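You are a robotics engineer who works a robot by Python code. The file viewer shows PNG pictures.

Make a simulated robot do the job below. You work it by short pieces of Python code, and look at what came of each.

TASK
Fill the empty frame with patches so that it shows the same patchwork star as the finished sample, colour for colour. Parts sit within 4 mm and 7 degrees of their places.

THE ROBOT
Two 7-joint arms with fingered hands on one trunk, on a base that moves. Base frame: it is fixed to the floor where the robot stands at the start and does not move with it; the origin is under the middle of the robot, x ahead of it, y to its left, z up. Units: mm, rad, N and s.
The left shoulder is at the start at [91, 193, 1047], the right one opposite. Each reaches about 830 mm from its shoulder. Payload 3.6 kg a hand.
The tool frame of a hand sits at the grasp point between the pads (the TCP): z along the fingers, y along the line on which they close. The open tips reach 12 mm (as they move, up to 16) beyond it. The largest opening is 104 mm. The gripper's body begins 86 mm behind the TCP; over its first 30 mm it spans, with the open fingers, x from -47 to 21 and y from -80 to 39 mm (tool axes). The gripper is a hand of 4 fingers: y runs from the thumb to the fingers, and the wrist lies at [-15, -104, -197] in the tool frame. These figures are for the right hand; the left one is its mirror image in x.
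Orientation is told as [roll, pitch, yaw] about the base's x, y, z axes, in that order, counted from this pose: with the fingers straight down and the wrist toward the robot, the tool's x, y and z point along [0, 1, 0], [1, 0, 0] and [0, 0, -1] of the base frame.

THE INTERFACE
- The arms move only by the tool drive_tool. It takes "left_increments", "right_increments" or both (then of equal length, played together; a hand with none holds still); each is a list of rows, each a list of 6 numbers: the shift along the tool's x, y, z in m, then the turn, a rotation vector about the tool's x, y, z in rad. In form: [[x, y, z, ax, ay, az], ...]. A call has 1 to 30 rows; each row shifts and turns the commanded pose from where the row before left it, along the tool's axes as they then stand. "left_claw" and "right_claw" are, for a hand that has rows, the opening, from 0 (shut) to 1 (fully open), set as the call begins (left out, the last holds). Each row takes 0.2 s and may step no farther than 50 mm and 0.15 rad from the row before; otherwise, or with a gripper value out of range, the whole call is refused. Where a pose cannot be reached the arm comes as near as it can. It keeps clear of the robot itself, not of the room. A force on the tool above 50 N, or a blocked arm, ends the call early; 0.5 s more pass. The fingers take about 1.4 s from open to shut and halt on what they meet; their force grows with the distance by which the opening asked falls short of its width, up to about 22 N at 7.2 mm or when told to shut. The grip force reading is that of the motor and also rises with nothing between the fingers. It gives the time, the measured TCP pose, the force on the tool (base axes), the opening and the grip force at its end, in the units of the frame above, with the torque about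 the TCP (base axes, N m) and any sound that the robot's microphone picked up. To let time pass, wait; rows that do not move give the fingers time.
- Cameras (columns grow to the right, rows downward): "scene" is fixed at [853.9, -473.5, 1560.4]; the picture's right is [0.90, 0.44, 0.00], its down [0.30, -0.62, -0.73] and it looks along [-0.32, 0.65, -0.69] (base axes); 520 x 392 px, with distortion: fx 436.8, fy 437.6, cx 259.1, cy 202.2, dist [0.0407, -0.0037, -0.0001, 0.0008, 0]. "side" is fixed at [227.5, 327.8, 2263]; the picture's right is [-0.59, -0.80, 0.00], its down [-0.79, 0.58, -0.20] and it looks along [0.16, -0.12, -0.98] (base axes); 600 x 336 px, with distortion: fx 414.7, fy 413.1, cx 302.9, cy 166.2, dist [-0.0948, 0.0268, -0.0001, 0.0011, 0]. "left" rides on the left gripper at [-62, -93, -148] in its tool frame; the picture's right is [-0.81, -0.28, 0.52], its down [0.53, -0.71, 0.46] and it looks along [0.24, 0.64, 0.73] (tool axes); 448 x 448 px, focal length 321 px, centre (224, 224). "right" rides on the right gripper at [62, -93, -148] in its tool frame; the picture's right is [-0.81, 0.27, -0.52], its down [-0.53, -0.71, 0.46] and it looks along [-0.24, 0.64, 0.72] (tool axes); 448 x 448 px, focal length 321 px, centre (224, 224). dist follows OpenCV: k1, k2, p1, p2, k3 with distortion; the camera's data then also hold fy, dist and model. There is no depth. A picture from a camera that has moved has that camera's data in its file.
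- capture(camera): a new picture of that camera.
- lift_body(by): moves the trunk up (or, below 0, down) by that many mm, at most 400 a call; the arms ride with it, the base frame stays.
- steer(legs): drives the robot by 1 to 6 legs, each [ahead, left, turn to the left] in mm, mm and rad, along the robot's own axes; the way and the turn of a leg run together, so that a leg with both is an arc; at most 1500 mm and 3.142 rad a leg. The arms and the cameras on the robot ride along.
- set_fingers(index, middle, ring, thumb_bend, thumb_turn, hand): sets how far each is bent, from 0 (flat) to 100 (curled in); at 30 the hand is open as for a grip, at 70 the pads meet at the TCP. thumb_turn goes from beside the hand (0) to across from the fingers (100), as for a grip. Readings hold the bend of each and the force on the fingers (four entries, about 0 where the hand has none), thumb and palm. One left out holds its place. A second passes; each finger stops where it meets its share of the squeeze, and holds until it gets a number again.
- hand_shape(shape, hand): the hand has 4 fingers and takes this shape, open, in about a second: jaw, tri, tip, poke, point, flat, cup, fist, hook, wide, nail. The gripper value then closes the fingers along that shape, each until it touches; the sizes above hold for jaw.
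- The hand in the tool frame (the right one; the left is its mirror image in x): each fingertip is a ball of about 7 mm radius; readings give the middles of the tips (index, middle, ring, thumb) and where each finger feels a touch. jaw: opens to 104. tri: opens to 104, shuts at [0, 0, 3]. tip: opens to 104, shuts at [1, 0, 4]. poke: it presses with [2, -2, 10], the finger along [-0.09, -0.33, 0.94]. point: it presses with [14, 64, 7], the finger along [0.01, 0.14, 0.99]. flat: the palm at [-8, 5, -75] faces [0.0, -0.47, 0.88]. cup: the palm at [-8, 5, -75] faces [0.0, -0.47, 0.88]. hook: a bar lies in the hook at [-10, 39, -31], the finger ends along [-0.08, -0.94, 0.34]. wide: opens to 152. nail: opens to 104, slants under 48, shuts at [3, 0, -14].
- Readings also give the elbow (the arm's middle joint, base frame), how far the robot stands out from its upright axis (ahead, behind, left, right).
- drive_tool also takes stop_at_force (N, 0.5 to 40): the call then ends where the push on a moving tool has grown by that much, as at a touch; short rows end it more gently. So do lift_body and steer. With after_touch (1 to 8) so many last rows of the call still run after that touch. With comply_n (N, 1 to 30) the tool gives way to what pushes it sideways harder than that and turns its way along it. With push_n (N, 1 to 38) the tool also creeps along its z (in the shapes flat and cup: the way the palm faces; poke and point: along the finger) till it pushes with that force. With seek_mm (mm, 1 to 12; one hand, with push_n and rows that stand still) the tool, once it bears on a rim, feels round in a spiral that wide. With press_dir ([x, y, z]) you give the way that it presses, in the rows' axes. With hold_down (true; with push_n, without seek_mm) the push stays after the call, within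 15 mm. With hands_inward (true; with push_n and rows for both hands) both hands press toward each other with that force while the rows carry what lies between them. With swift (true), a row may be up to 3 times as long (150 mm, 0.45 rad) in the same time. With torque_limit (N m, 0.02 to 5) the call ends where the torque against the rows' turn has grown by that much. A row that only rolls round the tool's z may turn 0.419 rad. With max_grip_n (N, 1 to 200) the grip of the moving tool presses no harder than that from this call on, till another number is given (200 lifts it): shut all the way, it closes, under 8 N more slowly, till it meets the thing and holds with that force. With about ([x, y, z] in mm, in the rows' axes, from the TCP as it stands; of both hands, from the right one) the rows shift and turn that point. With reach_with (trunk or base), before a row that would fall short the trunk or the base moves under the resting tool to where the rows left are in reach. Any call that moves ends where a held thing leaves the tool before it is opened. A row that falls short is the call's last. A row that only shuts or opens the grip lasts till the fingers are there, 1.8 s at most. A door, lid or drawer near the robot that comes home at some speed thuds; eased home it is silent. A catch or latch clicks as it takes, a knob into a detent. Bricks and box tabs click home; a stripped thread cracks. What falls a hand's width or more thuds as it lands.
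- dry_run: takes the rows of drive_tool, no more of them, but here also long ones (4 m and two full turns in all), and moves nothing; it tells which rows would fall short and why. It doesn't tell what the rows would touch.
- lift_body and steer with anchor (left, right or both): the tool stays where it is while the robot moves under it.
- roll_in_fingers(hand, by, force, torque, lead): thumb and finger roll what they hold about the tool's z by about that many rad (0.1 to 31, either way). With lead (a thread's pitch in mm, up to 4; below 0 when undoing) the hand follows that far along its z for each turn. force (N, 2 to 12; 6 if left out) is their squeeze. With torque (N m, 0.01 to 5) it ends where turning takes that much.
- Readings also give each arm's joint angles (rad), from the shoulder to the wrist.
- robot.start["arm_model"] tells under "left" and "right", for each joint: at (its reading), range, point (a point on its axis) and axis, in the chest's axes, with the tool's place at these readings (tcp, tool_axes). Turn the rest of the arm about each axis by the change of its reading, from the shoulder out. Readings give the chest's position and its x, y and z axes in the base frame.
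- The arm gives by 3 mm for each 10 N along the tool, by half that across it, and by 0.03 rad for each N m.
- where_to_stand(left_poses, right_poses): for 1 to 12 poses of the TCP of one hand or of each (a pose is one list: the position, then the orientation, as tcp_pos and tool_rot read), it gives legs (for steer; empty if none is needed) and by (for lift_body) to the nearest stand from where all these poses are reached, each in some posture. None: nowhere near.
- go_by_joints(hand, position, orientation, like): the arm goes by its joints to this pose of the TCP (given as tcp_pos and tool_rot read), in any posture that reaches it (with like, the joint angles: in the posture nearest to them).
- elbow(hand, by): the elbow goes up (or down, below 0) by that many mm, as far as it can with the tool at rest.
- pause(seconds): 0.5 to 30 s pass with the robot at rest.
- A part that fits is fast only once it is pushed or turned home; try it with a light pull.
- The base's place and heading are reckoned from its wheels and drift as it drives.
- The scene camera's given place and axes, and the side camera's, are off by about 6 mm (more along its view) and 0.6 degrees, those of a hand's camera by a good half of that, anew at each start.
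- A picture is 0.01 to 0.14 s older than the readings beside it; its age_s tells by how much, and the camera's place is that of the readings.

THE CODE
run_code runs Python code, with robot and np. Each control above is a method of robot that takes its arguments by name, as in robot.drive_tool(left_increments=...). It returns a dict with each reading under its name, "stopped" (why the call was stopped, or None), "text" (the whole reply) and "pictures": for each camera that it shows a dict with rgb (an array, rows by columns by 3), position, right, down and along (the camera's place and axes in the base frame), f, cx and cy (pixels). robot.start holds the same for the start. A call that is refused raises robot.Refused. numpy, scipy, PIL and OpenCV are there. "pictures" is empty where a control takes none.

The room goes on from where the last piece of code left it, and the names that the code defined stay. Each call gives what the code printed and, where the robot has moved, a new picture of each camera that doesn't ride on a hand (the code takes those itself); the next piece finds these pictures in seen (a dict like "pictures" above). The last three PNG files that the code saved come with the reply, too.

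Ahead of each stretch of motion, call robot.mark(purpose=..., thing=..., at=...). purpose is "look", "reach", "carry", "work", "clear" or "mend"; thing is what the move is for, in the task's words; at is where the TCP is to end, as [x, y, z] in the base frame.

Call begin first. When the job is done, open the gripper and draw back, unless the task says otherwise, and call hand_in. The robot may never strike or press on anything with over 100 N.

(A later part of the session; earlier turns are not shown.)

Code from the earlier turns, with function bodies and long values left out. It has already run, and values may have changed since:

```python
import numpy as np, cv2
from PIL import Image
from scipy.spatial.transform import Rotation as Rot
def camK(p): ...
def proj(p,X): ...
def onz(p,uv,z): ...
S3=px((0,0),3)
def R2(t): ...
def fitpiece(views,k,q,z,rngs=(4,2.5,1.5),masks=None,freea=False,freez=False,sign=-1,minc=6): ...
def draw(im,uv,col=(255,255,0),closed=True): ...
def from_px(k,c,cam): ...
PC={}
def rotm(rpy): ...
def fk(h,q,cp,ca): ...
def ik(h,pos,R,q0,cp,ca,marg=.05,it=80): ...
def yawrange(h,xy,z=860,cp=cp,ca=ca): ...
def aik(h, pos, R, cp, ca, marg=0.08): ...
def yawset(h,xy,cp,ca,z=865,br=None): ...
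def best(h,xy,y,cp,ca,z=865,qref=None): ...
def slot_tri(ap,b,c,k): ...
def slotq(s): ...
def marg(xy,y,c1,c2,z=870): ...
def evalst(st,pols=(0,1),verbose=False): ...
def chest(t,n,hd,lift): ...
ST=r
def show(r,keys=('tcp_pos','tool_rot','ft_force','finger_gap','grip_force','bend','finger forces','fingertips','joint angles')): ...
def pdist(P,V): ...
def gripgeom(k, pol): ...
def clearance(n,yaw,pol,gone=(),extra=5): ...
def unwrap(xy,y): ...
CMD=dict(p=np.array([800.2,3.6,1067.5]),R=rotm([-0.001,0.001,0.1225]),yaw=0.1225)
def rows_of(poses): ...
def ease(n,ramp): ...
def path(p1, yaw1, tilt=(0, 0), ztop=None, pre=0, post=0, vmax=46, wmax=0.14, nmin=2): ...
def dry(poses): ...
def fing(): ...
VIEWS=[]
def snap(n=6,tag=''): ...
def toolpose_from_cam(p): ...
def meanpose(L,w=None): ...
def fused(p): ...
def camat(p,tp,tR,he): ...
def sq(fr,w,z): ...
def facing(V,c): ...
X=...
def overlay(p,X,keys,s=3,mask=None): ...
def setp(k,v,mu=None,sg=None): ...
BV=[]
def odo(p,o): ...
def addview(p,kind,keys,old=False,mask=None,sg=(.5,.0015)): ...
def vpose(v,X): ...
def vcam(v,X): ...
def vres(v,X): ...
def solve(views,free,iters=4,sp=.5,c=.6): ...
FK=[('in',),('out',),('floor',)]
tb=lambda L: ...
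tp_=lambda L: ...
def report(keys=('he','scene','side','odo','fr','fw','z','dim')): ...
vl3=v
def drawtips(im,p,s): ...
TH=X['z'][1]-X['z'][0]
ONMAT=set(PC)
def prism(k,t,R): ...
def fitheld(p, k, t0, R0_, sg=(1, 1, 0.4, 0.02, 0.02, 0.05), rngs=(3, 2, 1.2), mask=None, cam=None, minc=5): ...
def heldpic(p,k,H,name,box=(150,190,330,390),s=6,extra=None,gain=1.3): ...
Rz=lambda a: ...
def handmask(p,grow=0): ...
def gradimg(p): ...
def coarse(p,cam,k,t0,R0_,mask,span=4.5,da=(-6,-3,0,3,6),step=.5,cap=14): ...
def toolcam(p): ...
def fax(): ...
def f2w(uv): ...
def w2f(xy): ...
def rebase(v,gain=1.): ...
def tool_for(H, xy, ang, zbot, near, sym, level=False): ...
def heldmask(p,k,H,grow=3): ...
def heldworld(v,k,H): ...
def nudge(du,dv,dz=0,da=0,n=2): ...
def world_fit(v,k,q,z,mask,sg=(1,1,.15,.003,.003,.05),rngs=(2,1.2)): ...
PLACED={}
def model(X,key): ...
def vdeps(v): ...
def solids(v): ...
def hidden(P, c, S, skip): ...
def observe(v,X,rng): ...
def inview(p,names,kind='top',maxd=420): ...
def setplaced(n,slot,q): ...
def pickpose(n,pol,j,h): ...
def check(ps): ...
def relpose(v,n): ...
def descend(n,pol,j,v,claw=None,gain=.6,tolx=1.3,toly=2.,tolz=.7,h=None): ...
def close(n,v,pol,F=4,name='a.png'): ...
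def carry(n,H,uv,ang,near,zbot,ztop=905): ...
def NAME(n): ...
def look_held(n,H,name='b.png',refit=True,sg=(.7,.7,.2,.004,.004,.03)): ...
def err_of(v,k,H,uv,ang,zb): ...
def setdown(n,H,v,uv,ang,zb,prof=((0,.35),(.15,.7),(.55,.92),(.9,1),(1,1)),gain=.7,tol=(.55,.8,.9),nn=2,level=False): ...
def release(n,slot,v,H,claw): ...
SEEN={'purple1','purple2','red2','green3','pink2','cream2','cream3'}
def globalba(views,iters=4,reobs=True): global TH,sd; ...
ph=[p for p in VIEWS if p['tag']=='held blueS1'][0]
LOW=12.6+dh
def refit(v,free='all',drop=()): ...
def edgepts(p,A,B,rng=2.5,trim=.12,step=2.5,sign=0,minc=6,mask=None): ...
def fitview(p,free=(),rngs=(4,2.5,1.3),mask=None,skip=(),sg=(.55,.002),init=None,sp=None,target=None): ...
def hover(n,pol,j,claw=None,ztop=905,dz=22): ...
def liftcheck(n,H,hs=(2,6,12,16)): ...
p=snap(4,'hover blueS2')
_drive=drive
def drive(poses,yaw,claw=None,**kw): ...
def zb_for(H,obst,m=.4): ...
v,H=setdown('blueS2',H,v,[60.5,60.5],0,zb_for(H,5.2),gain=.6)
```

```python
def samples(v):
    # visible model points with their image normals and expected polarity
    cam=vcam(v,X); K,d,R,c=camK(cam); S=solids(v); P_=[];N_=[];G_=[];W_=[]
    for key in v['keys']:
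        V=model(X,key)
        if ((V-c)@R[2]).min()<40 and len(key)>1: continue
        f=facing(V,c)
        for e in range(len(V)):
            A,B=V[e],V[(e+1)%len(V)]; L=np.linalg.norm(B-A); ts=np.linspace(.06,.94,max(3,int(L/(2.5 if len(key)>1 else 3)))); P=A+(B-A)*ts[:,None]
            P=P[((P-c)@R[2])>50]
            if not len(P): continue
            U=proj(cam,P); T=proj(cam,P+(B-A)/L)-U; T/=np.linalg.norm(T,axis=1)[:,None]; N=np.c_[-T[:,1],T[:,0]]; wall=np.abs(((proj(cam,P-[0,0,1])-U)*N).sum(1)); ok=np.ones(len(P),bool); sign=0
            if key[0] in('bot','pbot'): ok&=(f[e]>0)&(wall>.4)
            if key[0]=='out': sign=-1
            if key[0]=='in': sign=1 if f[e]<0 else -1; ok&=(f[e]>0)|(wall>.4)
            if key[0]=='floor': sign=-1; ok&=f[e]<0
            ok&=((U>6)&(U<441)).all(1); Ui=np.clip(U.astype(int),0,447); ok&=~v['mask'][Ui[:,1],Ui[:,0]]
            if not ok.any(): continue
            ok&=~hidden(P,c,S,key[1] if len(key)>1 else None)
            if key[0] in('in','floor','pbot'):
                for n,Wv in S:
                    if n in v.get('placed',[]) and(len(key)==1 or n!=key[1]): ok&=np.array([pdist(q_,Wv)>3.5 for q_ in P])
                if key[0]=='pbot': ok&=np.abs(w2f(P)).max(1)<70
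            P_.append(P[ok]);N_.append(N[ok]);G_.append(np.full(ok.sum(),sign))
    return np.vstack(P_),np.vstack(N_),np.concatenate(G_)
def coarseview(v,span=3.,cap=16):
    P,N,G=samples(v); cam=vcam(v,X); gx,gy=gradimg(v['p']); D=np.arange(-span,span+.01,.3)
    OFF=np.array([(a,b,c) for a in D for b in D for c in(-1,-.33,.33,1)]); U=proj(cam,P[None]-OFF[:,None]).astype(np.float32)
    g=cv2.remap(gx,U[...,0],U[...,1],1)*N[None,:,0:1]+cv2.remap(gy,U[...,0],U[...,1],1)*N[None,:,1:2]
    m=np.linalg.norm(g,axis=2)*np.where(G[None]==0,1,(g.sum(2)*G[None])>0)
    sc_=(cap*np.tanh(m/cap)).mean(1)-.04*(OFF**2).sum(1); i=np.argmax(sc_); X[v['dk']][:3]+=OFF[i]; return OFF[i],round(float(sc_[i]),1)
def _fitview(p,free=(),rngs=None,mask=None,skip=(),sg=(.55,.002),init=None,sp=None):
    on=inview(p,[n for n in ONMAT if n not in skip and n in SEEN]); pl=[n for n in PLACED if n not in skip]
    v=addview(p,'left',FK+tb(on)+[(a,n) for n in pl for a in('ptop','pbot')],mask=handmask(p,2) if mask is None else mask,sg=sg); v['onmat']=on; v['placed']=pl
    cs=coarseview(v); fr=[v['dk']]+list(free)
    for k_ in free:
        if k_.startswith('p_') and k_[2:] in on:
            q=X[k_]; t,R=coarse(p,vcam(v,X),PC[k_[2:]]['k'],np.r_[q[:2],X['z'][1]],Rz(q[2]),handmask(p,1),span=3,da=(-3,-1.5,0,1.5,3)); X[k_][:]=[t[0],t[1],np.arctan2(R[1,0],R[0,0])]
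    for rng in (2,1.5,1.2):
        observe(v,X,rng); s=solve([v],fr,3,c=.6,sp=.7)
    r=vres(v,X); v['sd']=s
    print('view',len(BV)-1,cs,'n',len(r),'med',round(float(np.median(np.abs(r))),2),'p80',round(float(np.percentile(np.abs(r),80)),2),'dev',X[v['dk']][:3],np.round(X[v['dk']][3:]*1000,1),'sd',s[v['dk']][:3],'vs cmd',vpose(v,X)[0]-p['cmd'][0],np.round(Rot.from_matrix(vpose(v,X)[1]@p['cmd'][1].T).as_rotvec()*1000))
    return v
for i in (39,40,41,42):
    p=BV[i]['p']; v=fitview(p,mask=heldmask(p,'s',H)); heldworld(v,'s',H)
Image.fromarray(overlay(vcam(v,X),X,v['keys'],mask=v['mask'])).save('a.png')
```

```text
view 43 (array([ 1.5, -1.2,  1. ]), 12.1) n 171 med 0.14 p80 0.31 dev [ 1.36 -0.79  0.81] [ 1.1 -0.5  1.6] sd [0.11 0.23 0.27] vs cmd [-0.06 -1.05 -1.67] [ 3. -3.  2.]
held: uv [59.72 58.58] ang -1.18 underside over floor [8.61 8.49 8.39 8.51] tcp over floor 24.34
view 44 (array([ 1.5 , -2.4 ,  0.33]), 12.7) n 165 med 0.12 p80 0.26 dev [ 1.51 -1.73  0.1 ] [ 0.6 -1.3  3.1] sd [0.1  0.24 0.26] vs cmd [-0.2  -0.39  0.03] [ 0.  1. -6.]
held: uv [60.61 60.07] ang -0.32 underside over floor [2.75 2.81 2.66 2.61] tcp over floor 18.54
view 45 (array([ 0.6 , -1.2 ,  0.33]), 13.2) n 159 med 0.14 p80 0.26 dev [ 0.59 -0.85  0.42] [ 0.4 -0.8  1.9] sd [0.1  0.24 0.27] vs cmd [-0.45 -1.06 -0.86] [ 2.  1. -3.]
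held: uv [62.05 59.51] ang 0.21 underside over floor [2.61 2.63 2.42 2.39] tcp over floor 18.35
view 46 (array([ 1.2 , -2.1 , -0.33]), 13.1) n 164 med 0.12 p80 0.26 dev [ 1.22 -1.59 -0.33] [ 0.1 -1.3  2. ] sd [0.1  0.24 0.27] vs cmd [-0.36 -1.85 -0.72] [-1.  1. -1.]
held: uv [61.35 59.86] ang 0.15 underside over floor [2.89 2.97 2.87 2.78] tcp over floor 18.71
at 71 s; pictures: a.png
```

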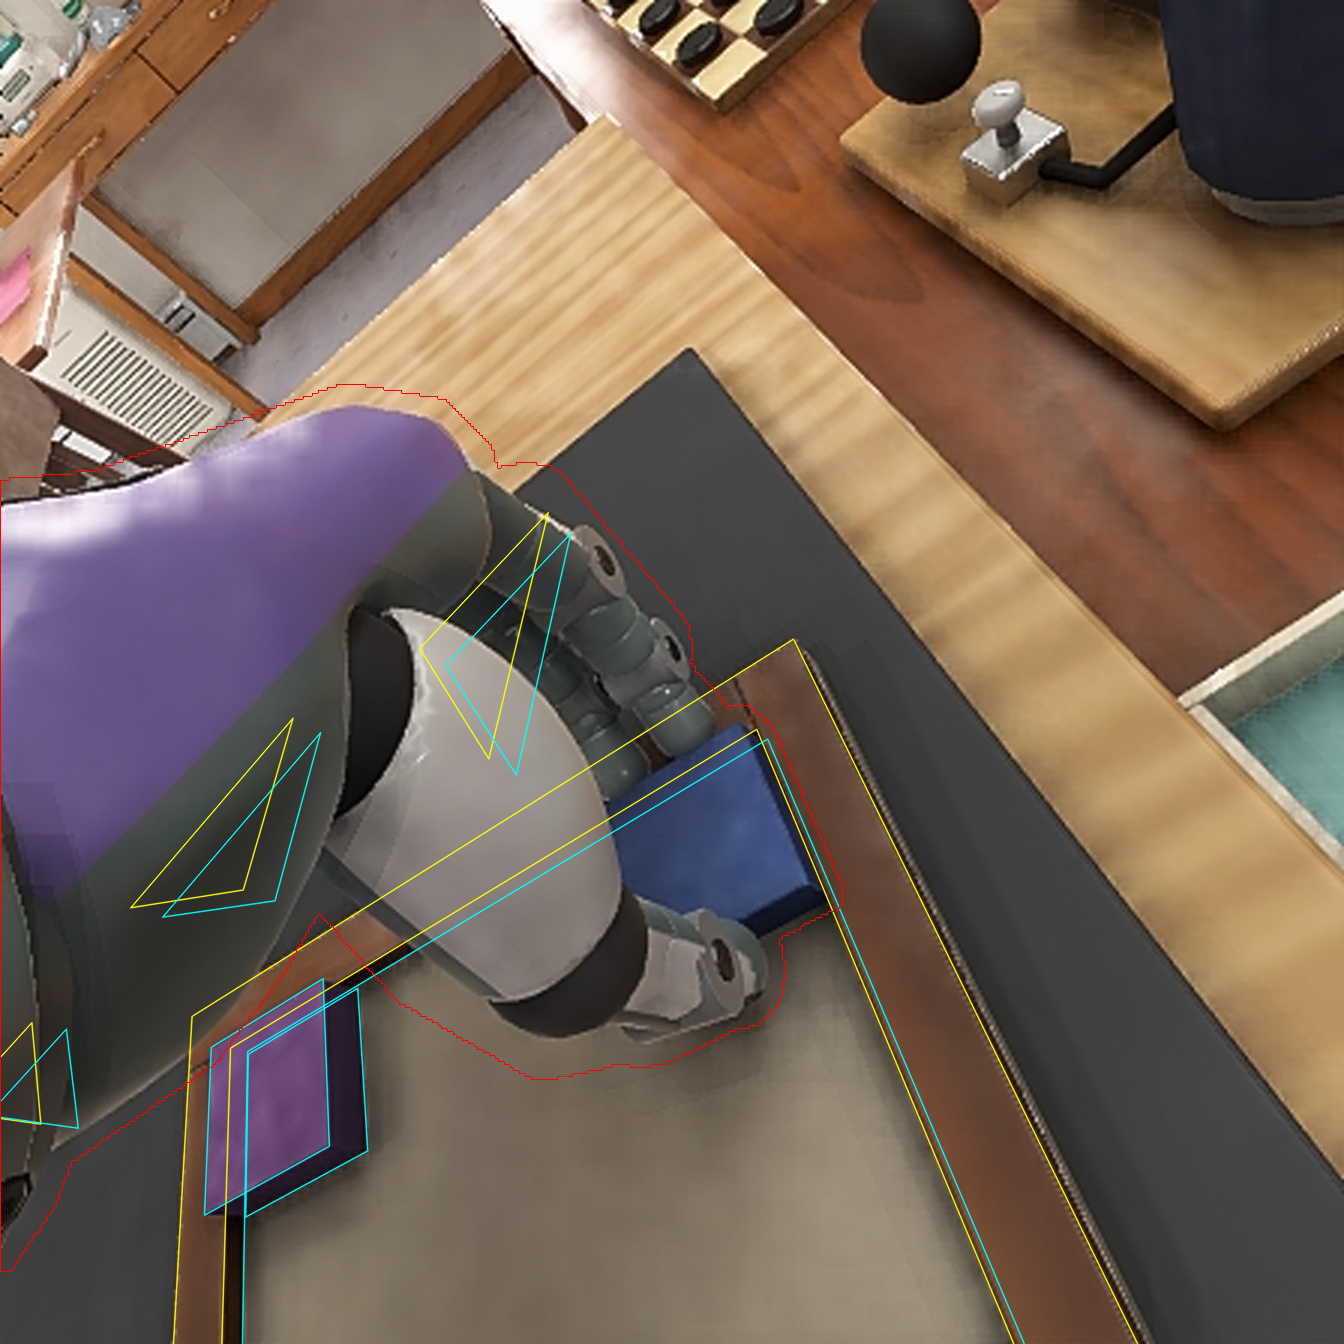

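```python
_model2=model
def model(X,key):
    if key[0]=='mat':
        cx,cy,a,hx,hy=X['mat']; xs=np.linspace(-1,1,11); ys=np.linspace(-1,1,5)
        V=np.array([(x,-1) for x in xs[:-1]]+[(1,y) for y in ys[:-1]]+[(-x,1) for x in xs[:-1]]+[(-1,-y) for y in ys[:-1]])*[hx,hy]@R2(a).T+[cx,cy]
        return np.c_[V,np.full(len(V),X['z'][0])]
    return _model2(X,key)
_observe=observe
def observe(v,X,rng):
    keys=v['keys']; v['keys']=[k for k in keys if k[0]!='mat']; _observe(v,X,rng); v['keys']=keys
    if ('mat',) in keys:
        cam=vcam(v,X); K,d,R,c=camK(cam); V=model(X,('mat',)); f=facing(V,c); S=solids(v)+[('fr',model(X,('out',)))]
        for e in range(len(V)):
            A,B=V[e],V[(e+1)%len(V)]
            if f[e]>-.03 or min((A-c)@R[2],(B-c)@R[2])<60 or np.linalg.norm(A-c)>480: continue
            E=edgepts(cam,A,B,rng,sign=1,minc=12,mask=v['mask'],step=9,trim=.06)
            if not E: continue
            ts=np.array([o[0] for o in E]); U=np.array([o[1] for o in E]); P=A+(B-A)*ts[:,None]
            ok=~hidden(P,c,S[:-1],None); Q_=P+(c-P)*(11.5/(c[2]-P[:,2]))[:,None]; ok&=np.abs(w2f(Q_)).max(1)>99
            if ok.any(): v['obs'].append((('mat',),e,ts[ok],U[ok],E[0][2]))
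_vdeps=vdeps
def vdeps(v): return _vdeps(v)+(['mat'] if ('mat',) in v['keys'] else [])
_samples=samples
def samples(v):
    keys=v['keys']; v['keys']=[k for k in keys if k[0]!='mat']; P,N,G=_samples(v); v['keys']=keys
    if ('mat',) in keys:
        cam=vcam(v,X); K,d,R,c=camK(cam); V=model(X,('mat',)); f=facing(V,c)
        for e in range(len(V)):
            A,B=V[e],V[(e+1)%len(V)]
            if f[e]>-.03 or min((A-c)@R[2],(B-c)@R[2])<60 or np.linalg.norm(A-c)>400: continue
            Q_=A+(B-A)*np.linspace(.03,.97,16)[:,None]; U=proj(cam,Q_); T=U[-1]-U[0]; T/=np.linalg.norm(T); Ui=np.clip(U.astype(int),0,447)
            ok=((U>6)&(U<441)).all(1)&~v['mask'][Ui[:,1],Ui[:,0]]
            P=np.vstack([P,Q_[ok]]);N=np.vstack([N,np.tile([-T[1],T[0]],(ok.sum(),1))]);G=np.r_[G,np.ones(ok.sum())]
    return P,N,G
def overlay(p,X,keys,s=3,mask=None):
    im=cv2.resize(p['rgb'],None,fx=s,fy=s,interpolation=cv2.INTER_CUBIC); K,d,R,c=camK(p)
    for k in keys:
        V=model(X,k)
        for e in range(len(V)):
            AB=V[[e,(e+1)%len(V)]]
            if ((AB-c)@R[2]).min()>40: draw(im,(proj(p,AB)+.5)*s-.5,(255,255,0) if k[0] in('top','ptop','in','out','mat') else (0,255,255),False)
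    return im
v=release('blueS2','sTR',v,H,0.47)
mFR=onz(vcam(BV[46],X),S3(691,346),X['z'][0])[0,:2]; mNR=onz(vcam(BV[10],X),S3(817,533),X['z'][0])[0,:2]; mFL=onz(vcam(BV[28],X),[681/2-.25,384/2-.25],X['z'][0])[0,:2]
a=np.arctan2(*(mFR-mFL)[::-1]); print(mFR,mNR,mFL,np.degrees(a),np.linalg.norm(mFR-mFL),np.linalg.norm(mFR-mNR))
setp('mat',np.r_[(mNR+mFL)/2,a,np.linalg.norm(mFR-mFL)/2,np.linalg.norm(mFR-mNR)/2],None,[5,5,.01,5,5])
use=[BV[i] for i in (0,1,2,3,4,5,6,7,8,10,14,15,17,19,20,22,24,27,28,43,46,47)]
for w in use[4:]:
    if w['kind']=='left' and ('mat',) not in w['keys']: w['keys']=w['keys']+[('mat',)]
for rng in(4,2):
    for w in use[4:]:
        o=w['obs']; observe(w,X,rng); w['obs']=[e for e in o if e[0]!=('mat',)]+[e for e in w['obs'] if e[0]==('mat',)]
    solve(use[4:],['mat'],3,c=1)
print(X['mat'])
BV[28]['keys']=[k for k in BV[28]['keys'] if k[-1]!='blueS2']; BV[28]['obs']=[e for e in BV[28]['obs'] if e[0][-1]!='blueS2']
globalba(use); print(X['mat'])
for w in use[4:]: print(w['dk'],X[w['dk']][:3],np.round(X[w['dk']][3:]*1000,1),round(np.median(np.abs(vres(w,X))),2))
for n in PLACED: print(n,w2f(X['q_'+n]),np.degrees(X['q_'+n][2]-X['fr'][2]))
Image.fromarray(overlay(vcam(BV[47],X),X,BV[47]['keys'])).save('a.png')
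```

```text
t 72.4 cmd [784.27   0.36 873.54] off [-2.27 -0.66 -1.14] mrad [-1.  4. -2.] F [0.4, -0.4, 0.0] gap 49.0 grip 0.0
view 47 (array([ 1.5 , -1.8 , -0.33]), 12.9) n 214 med 0.13 p80 0.29 dev [ 1.12 -1.67 -0.06] [-0.1 -2.1  1.5] sd [0.1  0.22 0.25] vs cmd [-0.06 -0.51  0.04] [-0. -1. -0.]
PLACED blueS2 sTR [60.13 59.32] 1.5 [0.14 0.18 0.01] [0.1, 0.3, 0.1, 0.0, 0.0, 0.0]
[934.28  81.77] [ 714.3  -173.48] [313.45 614.32] -40.623470959096764 817.9511130597444 336.9575940938071
Traceback (most recent call last):
  File "code52", line 54, in <module>
    solve(use[4:],['mat'],3,c=1)
    ~~~~~^^^^^^^^^^^^^^^^^^^^^^^
  File "code23", line 88, in solve
    H[np.ix_(I,I)]+=J.T@(J*w[:,None]); g[I]+=J.T@(w*r)
                    ~~~^^~~~~~~~~~~~~
ValueError: matmul: Input operand 1 has a mismatch in its core dimension 0, with gufunc signature (n?,k),(k,m?)->(n?,m?) (size 152 is different from 0)
at 72 s; pictures: scene, side, c.png
```

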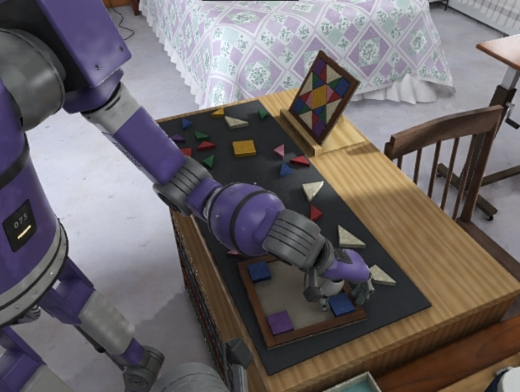

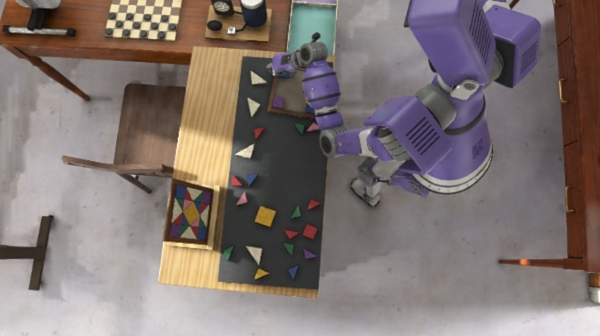

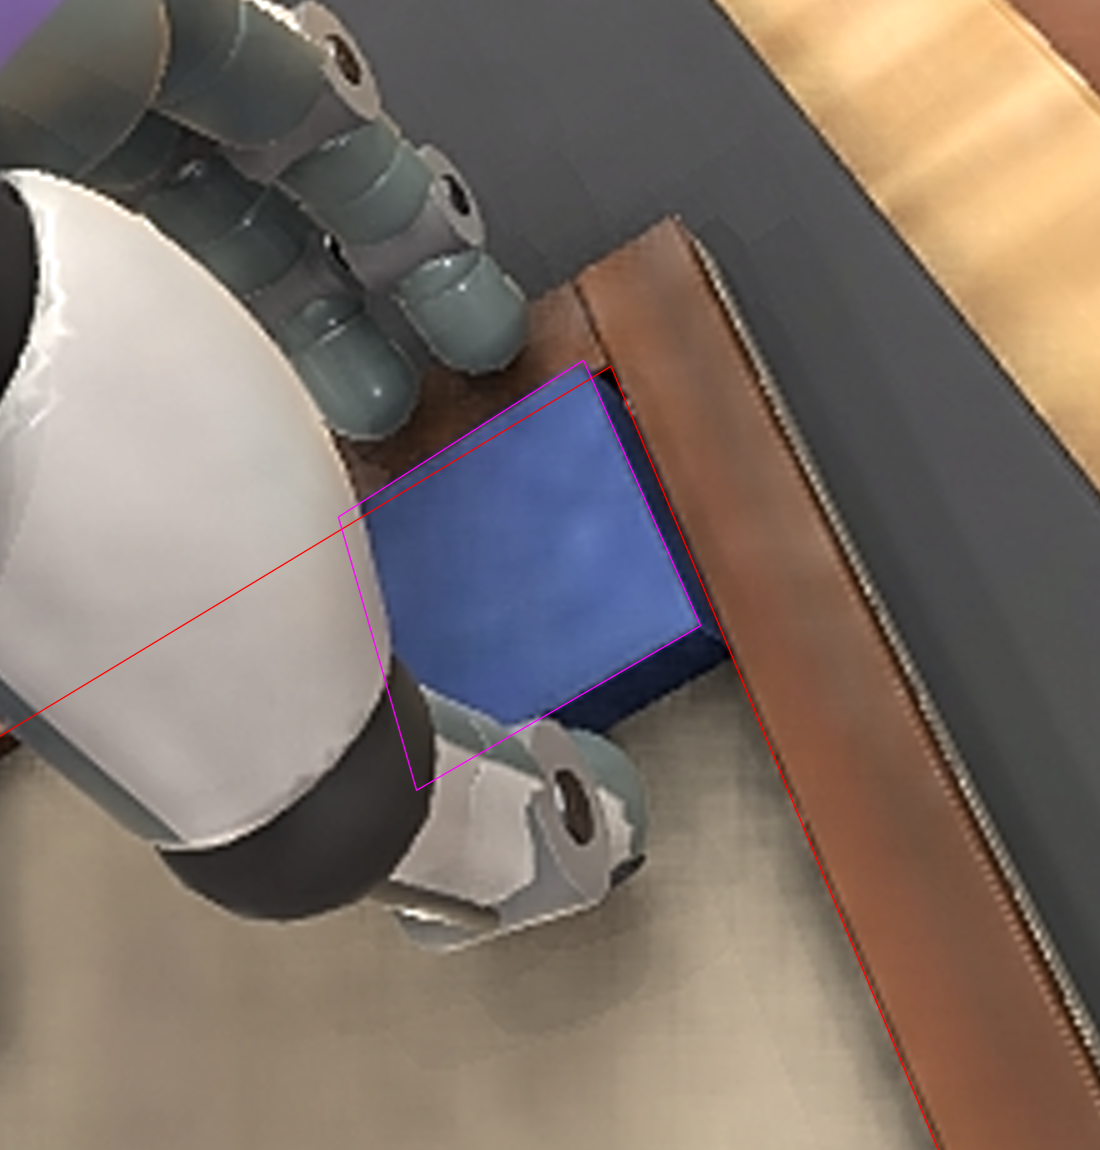

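```python
hv=[w for w in use if w['kind']=='left']
for rng in(4,2):
    for w in hv:
        o=w['obs']; observe(w,X,rng); w['obs']=[e for e in o if e[0]!=('mat',)]+[e for e in w['obs'] if e[0]==('mat',)]
    solve(hv,['mat'],3,c=1)
print(X['mat'])
BV[28]['keys']=[k for k in BV[28]['keys'] if k[-1]!='blueS2']; BV[28]['obs']=[e for e in BV[28]['obs'] if e[0][-1]!='blueS2']
globalba(use); print(X['mat'])
for w in use[4:]: print(w['dk'],X[w['dk']][:3],np.round(X[w['dk']][3:]*1000,1),round(np.median(np.abs(vres(w,X))),2))
for n in PLACED: print(n,w2f(X['q_'+n]),np.degrees(X['q_'+n][2]-X['fr'][2]))
Image.fromarray(overlay(vcam(BV[47],X),X,BV[47]['keys'])).save('a.png')
print('touch',vpose(vl3,X)[0][2]-X['z'][0]); t,R=relpose(BV[22],'blueS1'); print(t)
Hh=fitheld(ph,'s',t,R,sg=(1,1,.15,.003,.003,.05),rngs=(2,1.2),minc=3); print(Hh[0])
```

```text
[513.51 220.84  -0.71 408.21 169.05]
he [ 0.905  2.559 -5.709  0.002 -0.001 -0.002] +- [0.549 0.496 0.737 0.001 0.001 0.001]
scene [-6.74   1.421 -2.299  0.003 -0.002 -0.009] +- [1.554 1.252 1.289 0.001 0.001 0.001]
side [ 1.354  3.367 -5.801  0.002 -0.003  0.004] +- [4.83  4.112 1.752 0.003 0.003 0.002]
odo [-0.263  0.959 -0.001] +- [0.569 0.593 0.001]
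fr [697.689   0.496   0.771] +- [0.253 0.258 0.001]
fw [80.491 96.051] +- [0.068 0.081]
z [848.074 859.121 854.339 859.609] +- [0.963 0.963 0.964 0.964]
dim [38.138 54.863 38.723 55.438] +- [0.045 0.083 0.042 0.101]
[512.84 221.1   -0.71 407.98 168.83]
v4 [ 0.18 -0.01 -0.29] [-1.  -0.6  0.3] 0.11
v5 [-0.09  0.08 -0.25] [-0.8  0.8  0. ] 0.13
v6 [-1.02  0.85 -0.3 ] [ 0.   1.8 -0.2] 0.16
v7 [-0.42 -0.53  0.09] [-0.1 -0.3 -1.9] 0.1
v8 [-0.64  0.02  0.53] [-1.   0.9 -1.7] 0.13
v10 [-0.27 -0.36 -0.48] [ 2.7 -2.5 -4.4] 0.13
v14 [ 0.86  0.07 -0.22] [-0.3  2.   0.1] 0.08
v15 [ 0.79  0.8  -0.98] [-0.6  3.   1.5] 0.09
v17 [-0.64 -0.14  0.5 ] [-0.2  1.7  0.9] 0.1
v19 [-0.68 -0.47  1.01] [ 1.1  1.5 -0.1] 0.1
v20 [ 0.5  -0.   -0.49] [0.6 0.7 1.9] 0.15
v22 [-0.5   0.46 -0.4 ] [-0.3 -0.7  2. ] 0.16
v24 [ 0.02  0.14 -0.64] [-1.1 -2.5 -0.3] 0.15
v27 [ 1.75  0.44 -0.11] [ 0.6 -3.8  2.9] 0.16
v28 [ 0.29 -0.47 -0.28] [-1.3  1.7  1.8] 0.1
v43 [0.61 0.35 1.33] [ 0.6 -1.   0.8] 0.12
v46 [ 0.45 -0.49  0.2 ] [-0.5 -1.9  0.9] 0.08
v47 [ 0.36 -0.49  0.36] [-0.5 -2.1  0.8] 0.09
purple2 [ 60.27 -60.48] -0.09282224967959984
purple1 [-60.69  60.07] 90.16605302662528
blueS1 [-60.78 -60.49] -0.5488510862106548
blueS2 [60.23 59.18] 1.6874027596260954
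touch 13.466718647296716
[-1.12 -1.74  5.5 ]
held n [(0, 0, 9), (1, 0, 10), (0, 1, 24), (1, 1, 24), (0, 2, 7)] med 0.11 shift [ 0.03 -0.09 -0.01] deg [0.06 0.05 0.81] sd [0.06 0.12 0.15] [0.16 0.16 0.25]
[-1.1  -1.83  5.49]
at 72 s; pictures: a.png
```

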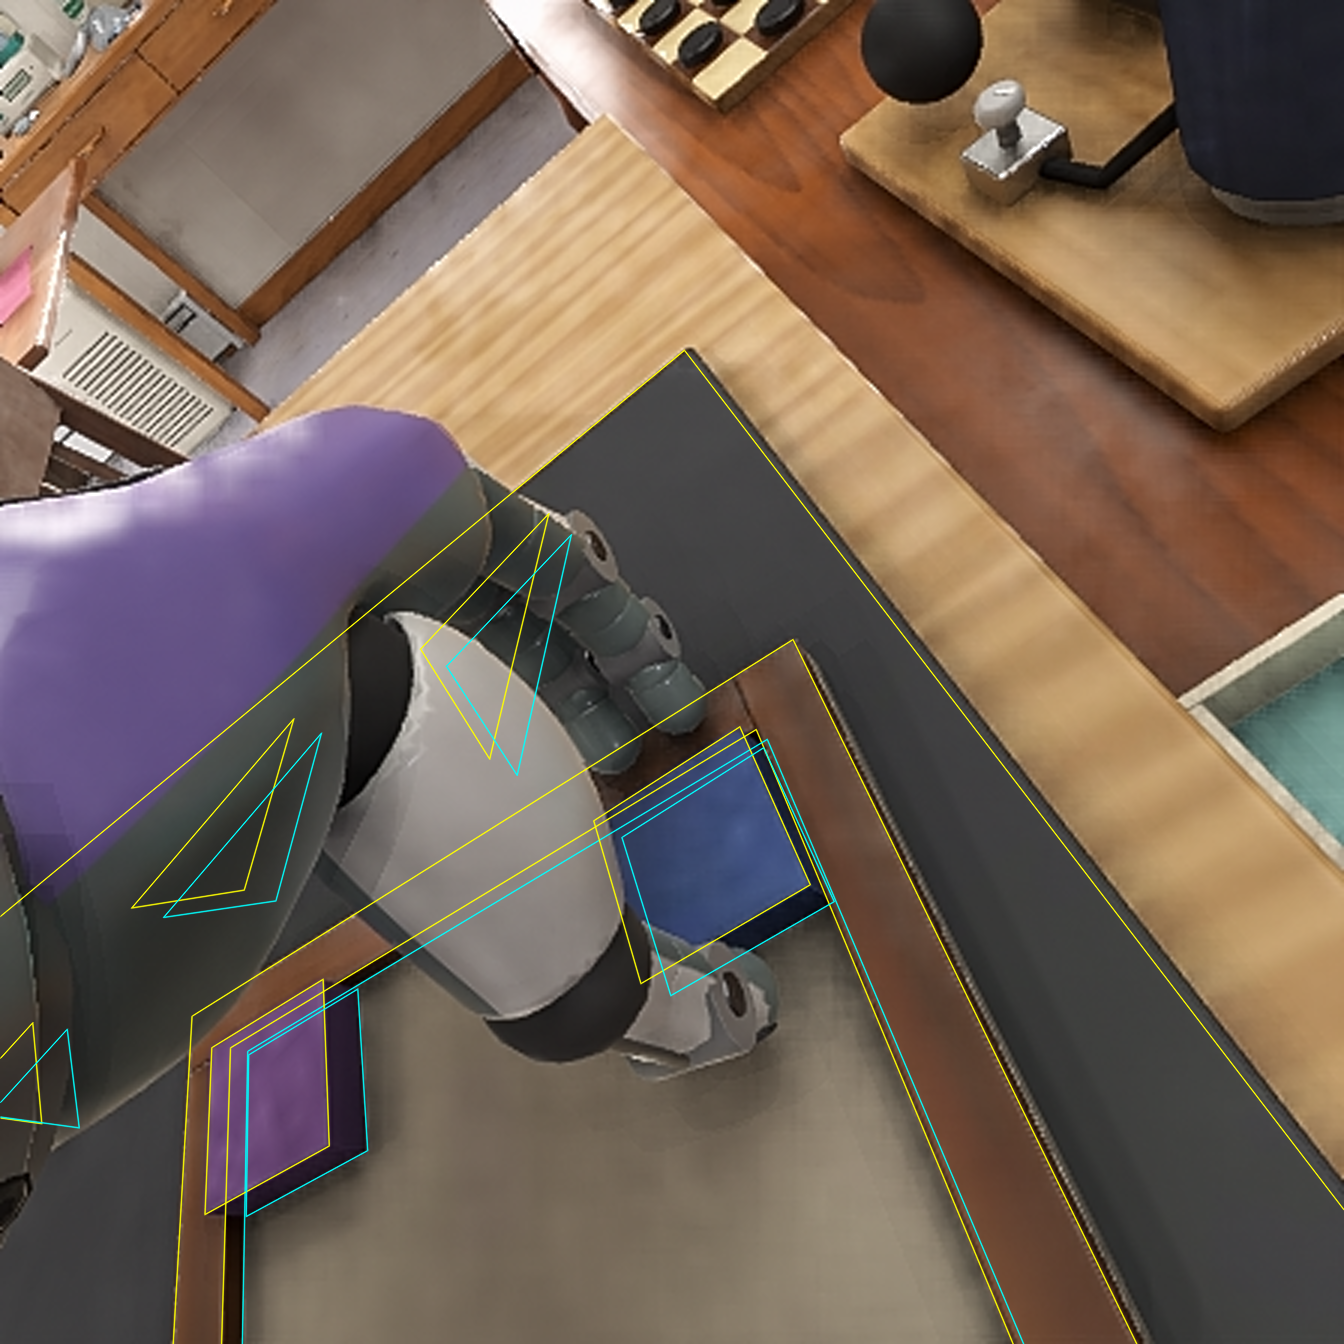

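```python
for i,nm in((10,'a.png'),(7,'b.png'),(6,'c.png')):
    w=BV[i]; im=overlay(vcam(w,X),X,[('mat',),('out',)],s=3)
    for key,e,t,u,n in w['obs']:
        for a in u: cv2.circle(im,tuple(((a+.5)*3).astype(int).tolist()),2,(255,0,0),-1)
    Image.fromarray(im).save(nm)
```

```text
at 72 s; pictures: a.png, b.png, c.png
```

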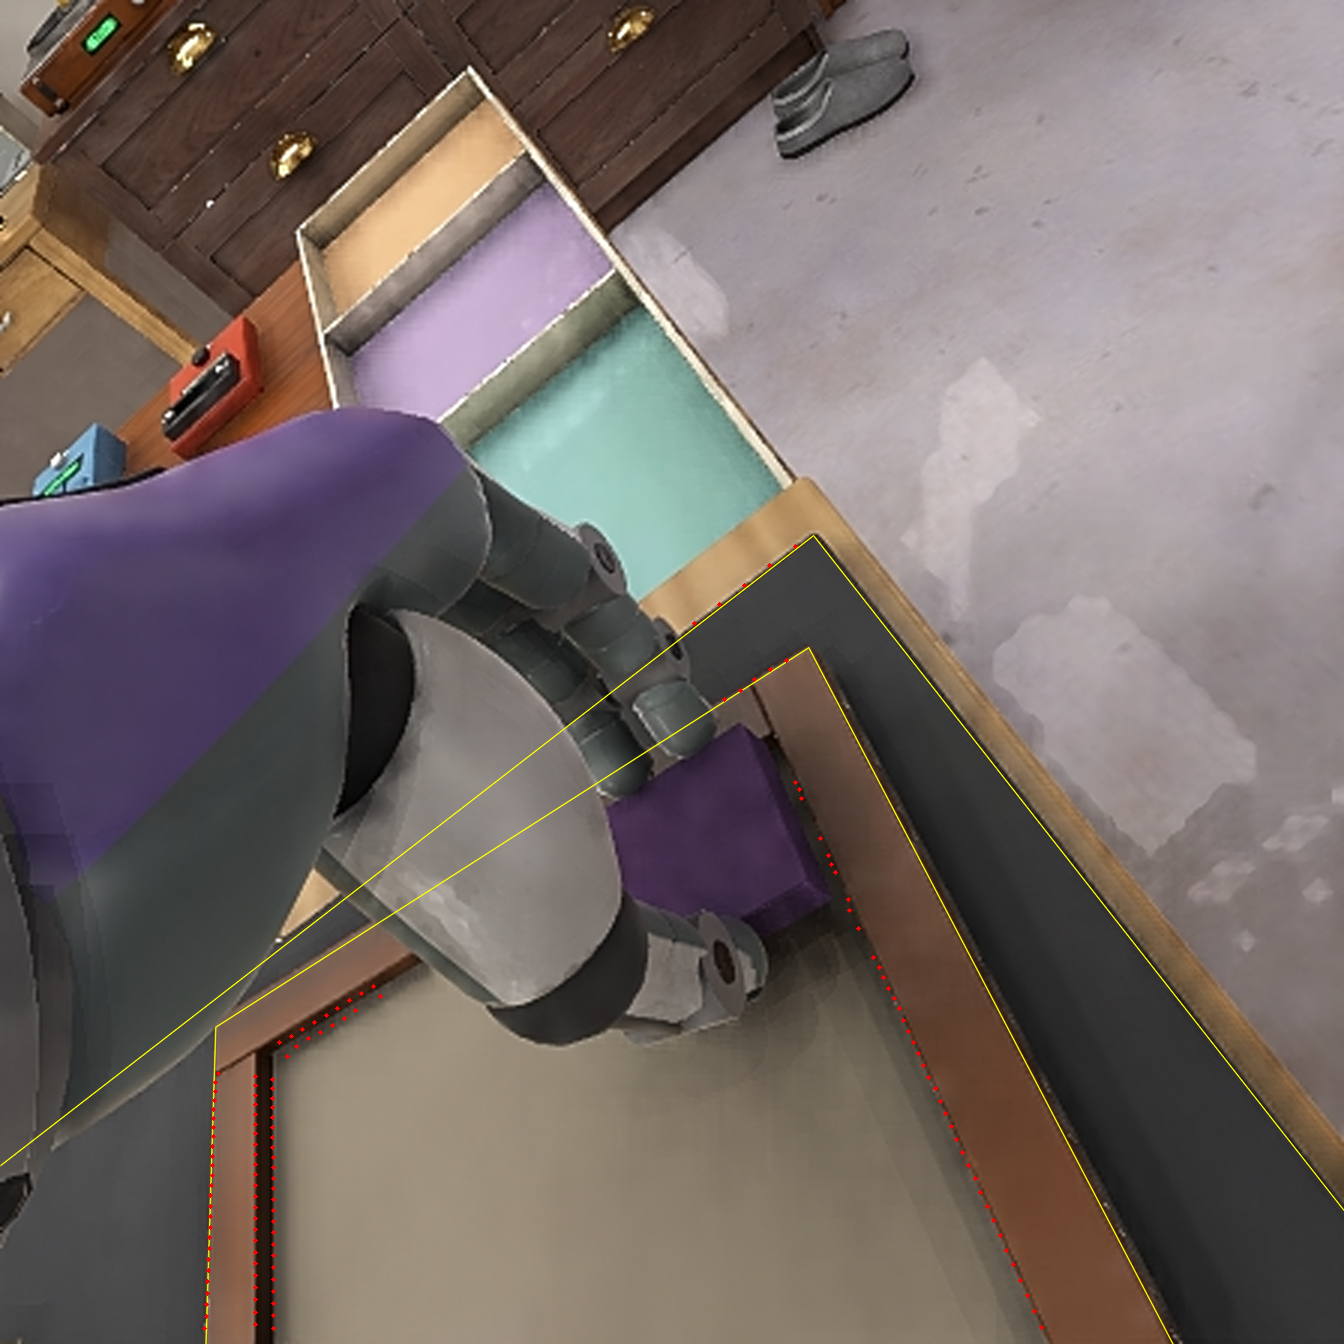

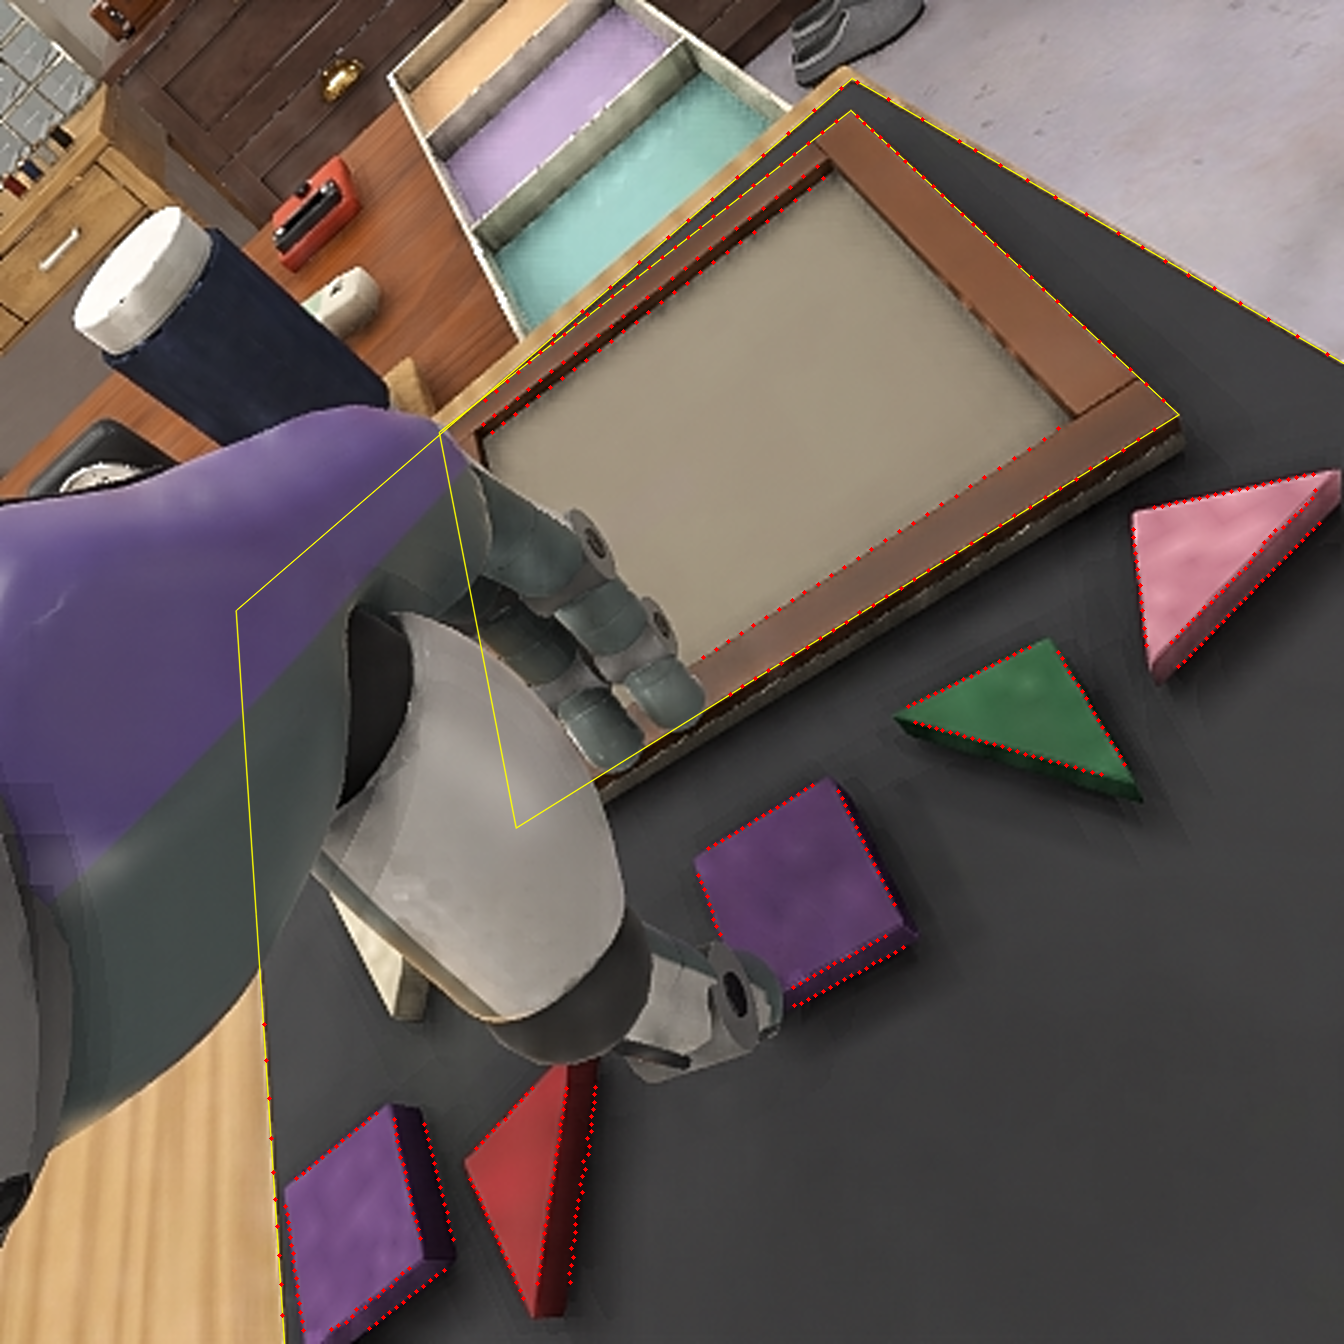

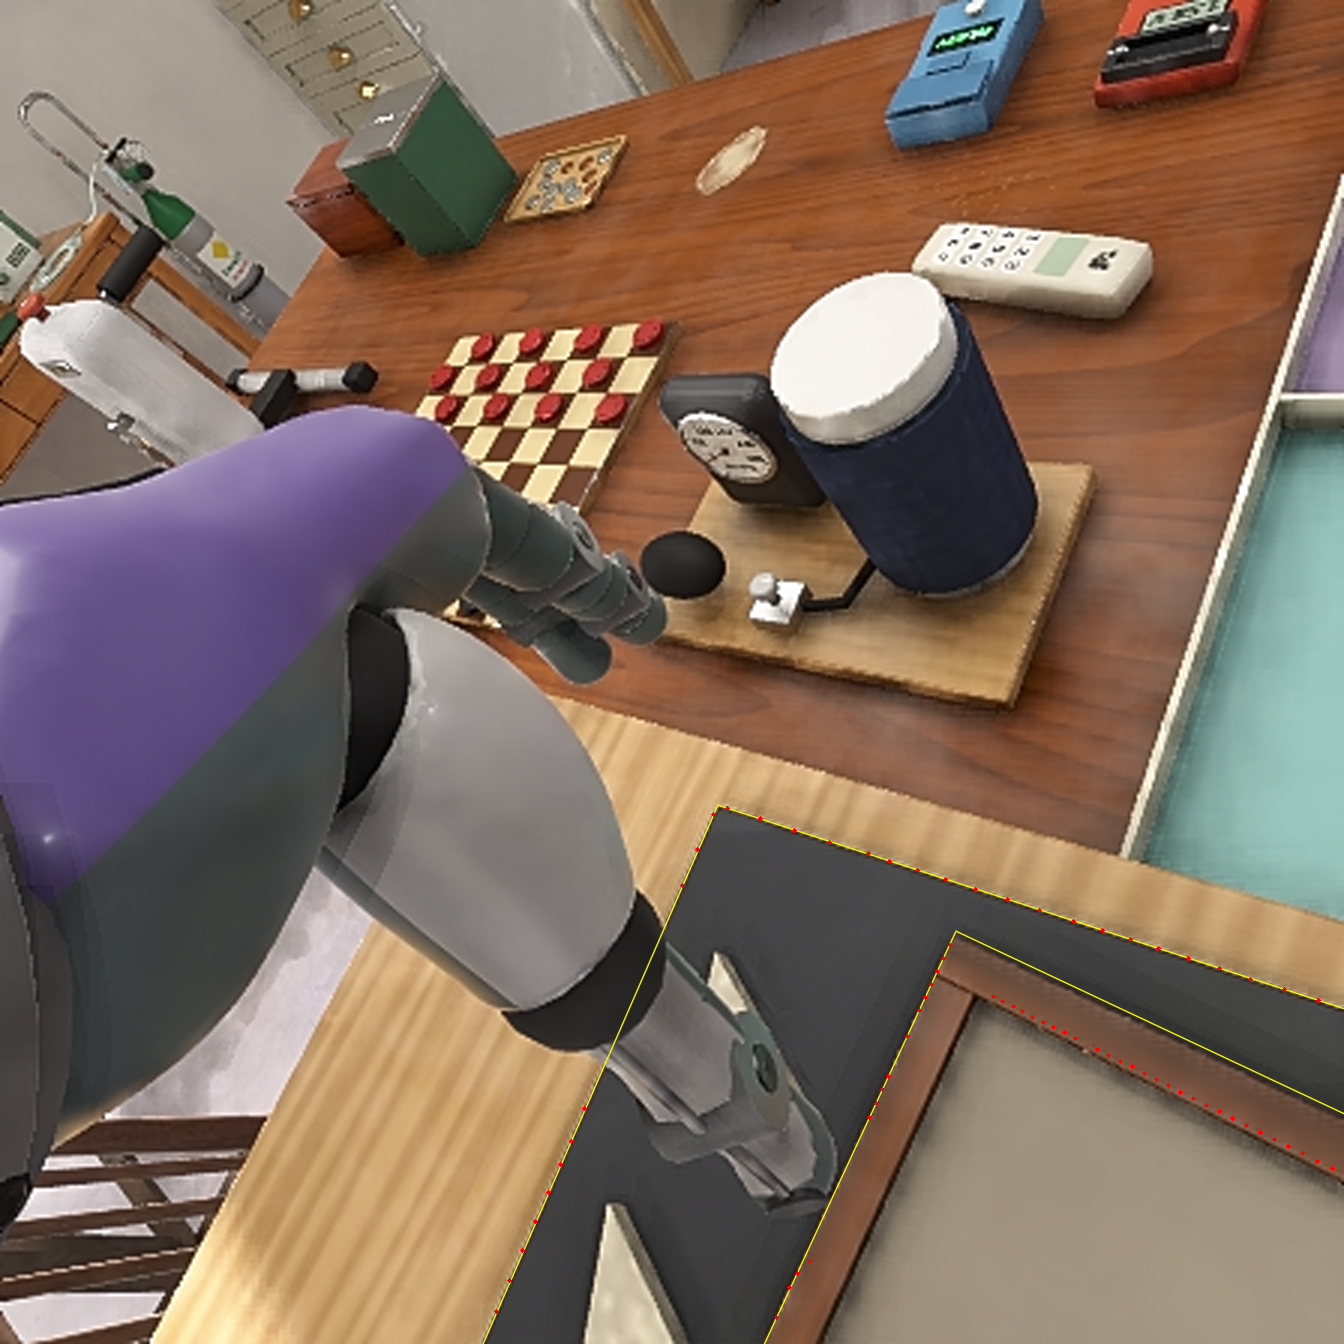

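```python
use=[w for w in use if w is not BV[6]]
for w in use:
    w['keys']=[k for k in w['keys'] if k!=('mat',)]; w['obs']=[e for e in w['obs'] if e[0]!=('mat',)]
globalba(use)
for w in use[4:]: print(w['dk'],X[w['dk']][:3],np.round(X[w['dk']][3:]*1000,1),round(np.median(np.abs(vres(w,X))),2))
for n in PLACED: print(n,w2f(X['q_'+n]),np.degrees(X['q_'+n][2]-X['fr'][2]))
ht=vpose(vl3,X)[0][2]-X['z'][0]; print('touch',ht); t,R=relpose(BV[22],'blueS1'); print(t)
Hh=fitheld(ph,'s',t,R,sg=(1,1,.15,.003,.003,.05),rngs=(2,1.2),minc=3); print(Hh[0])
cam=toolcam(ph); im=cv2.resize(VIEWS[0]['rgb'],None,fx=8,fy=8,interpolation=cv2.INTER_CUBIC); p=dict(VIEWS[0]); p['st']=dict(left_fingertips=[[-8.6,31.8,4.2],[8.2,31.8,3.8],[0,0,0],[0,-32.5,2.9]]); drawtips(im,p,8)
Image.fromarray(np.clip(im[190*8:380*8,150*8:300*8]*1.4,0,255).astype(np.uint8)).save('a.png')
```

```text
he [ 0.795  2.316 -5.59   0.003 -0.002 -0.002] +- [0.555 0.504 0.739 0.001 0.001 0.001]
scene [-7.101  2.592 -0.837  0.001 -0.002 -0.009] +- [1.558 1.282 1.332 0.001 0.001 0.001]
side [ 0.164  3.39  -4.784  0.002 -0.003  0.004] +- [4.85  4.145 1.781 0.003 0.003 0.002]
odo [-0.159  0.939 -0.002] +- [0.575 0.6   0.002]
fr [697.605   0.569   0.771] +- [0.261 0.272 0.001]
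fw [80.352 95.894] +- [0.073 0.086]
z [848.216 859.202 854.298 859.545] +- [0.964 0.963 0.965 0.965]
dim [38.138 54.81  38.703 55.457] +- [0.048 0.085 0.044 0.102]
v4 [ 0.17 -0.02 -0.32] [-0.5 -0.2  0.3] 0.11
v5 [-0.11  0.08 -0.22] [-0.9  0.9  0.1] 0.13
v7 [-0.47 -0.52 -0.02] [ 0.2 -0.8 -1.4] 0.11
v8 [-0.67  0.03  0.42] [-0.5  0.1 -1. ] 0.11
v10 [-0.09 -0.18 -0.34] [ 0.8 -1.2 -3. ] 0.11
v14 [ 0.56  0.05 -0.07] [0.6 1.3 0.2] 0.08
v15 [ 0.45  0.82 -0.76] [0.7 2.5 1.5] 0.09
v17 [-0.65 -0.06  0.29] [-0.   1.   1.3] 0.1
v19 [-0.69 -0.38  0.81] [1.2 0.9 0.3] 0.1
v20 [ 0.64  0.07 -0.34] [1.2 0.7 0.5] 0.15
v22 [-0.38  0.54 -0.26] [ 0.1 -0.7  0.5] 0.16
v24 [-0.16  0.17 -0.32] [-0.5  0.2 -0.2] 0.14
v27 [1.58 0.5  0.15] [ 0.4 -1.6  2.8] 0.16
v28 [ 0.37 -0.67 -0.49] [-0.9  0.7  0.1] 0.1
v43 [0.33 0.56 1.07] [ 0.6 -0.9  0.6] 0.12
v46 [ 0.17 -0.28 -0.05] [-0.6 -1.6  0.8] 0.09
v47 [ 0.07 -0.3   0.13] [-0.4 -2.2  0.6] 0.11
purple2 [ 60.25 -60.42] -0.023045075502319587
purple1 [-60.56  60.07] 90.10936288727741
blueS1 [-60.52 -60.5 ] -0.6343564172765258
blueS2 [60.15 59.12] 1.699617648921341
touch 13.220552575682973
[-1.17 -1.59  5.57]
held n [(0, 0, 9), (1, 0, 10), (0, 1, 24), (1, 1, 24), (0, 2, 7)] med 0.1 shift [ 0.02 -0.11 -0.02] deg [0.05 0.04 0.81] sd [0.06 0.12 0.15] [0.16 0.16 0.25]
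[-1.16 -1.7   5.55]
at 72 s; pictures: a.png
```

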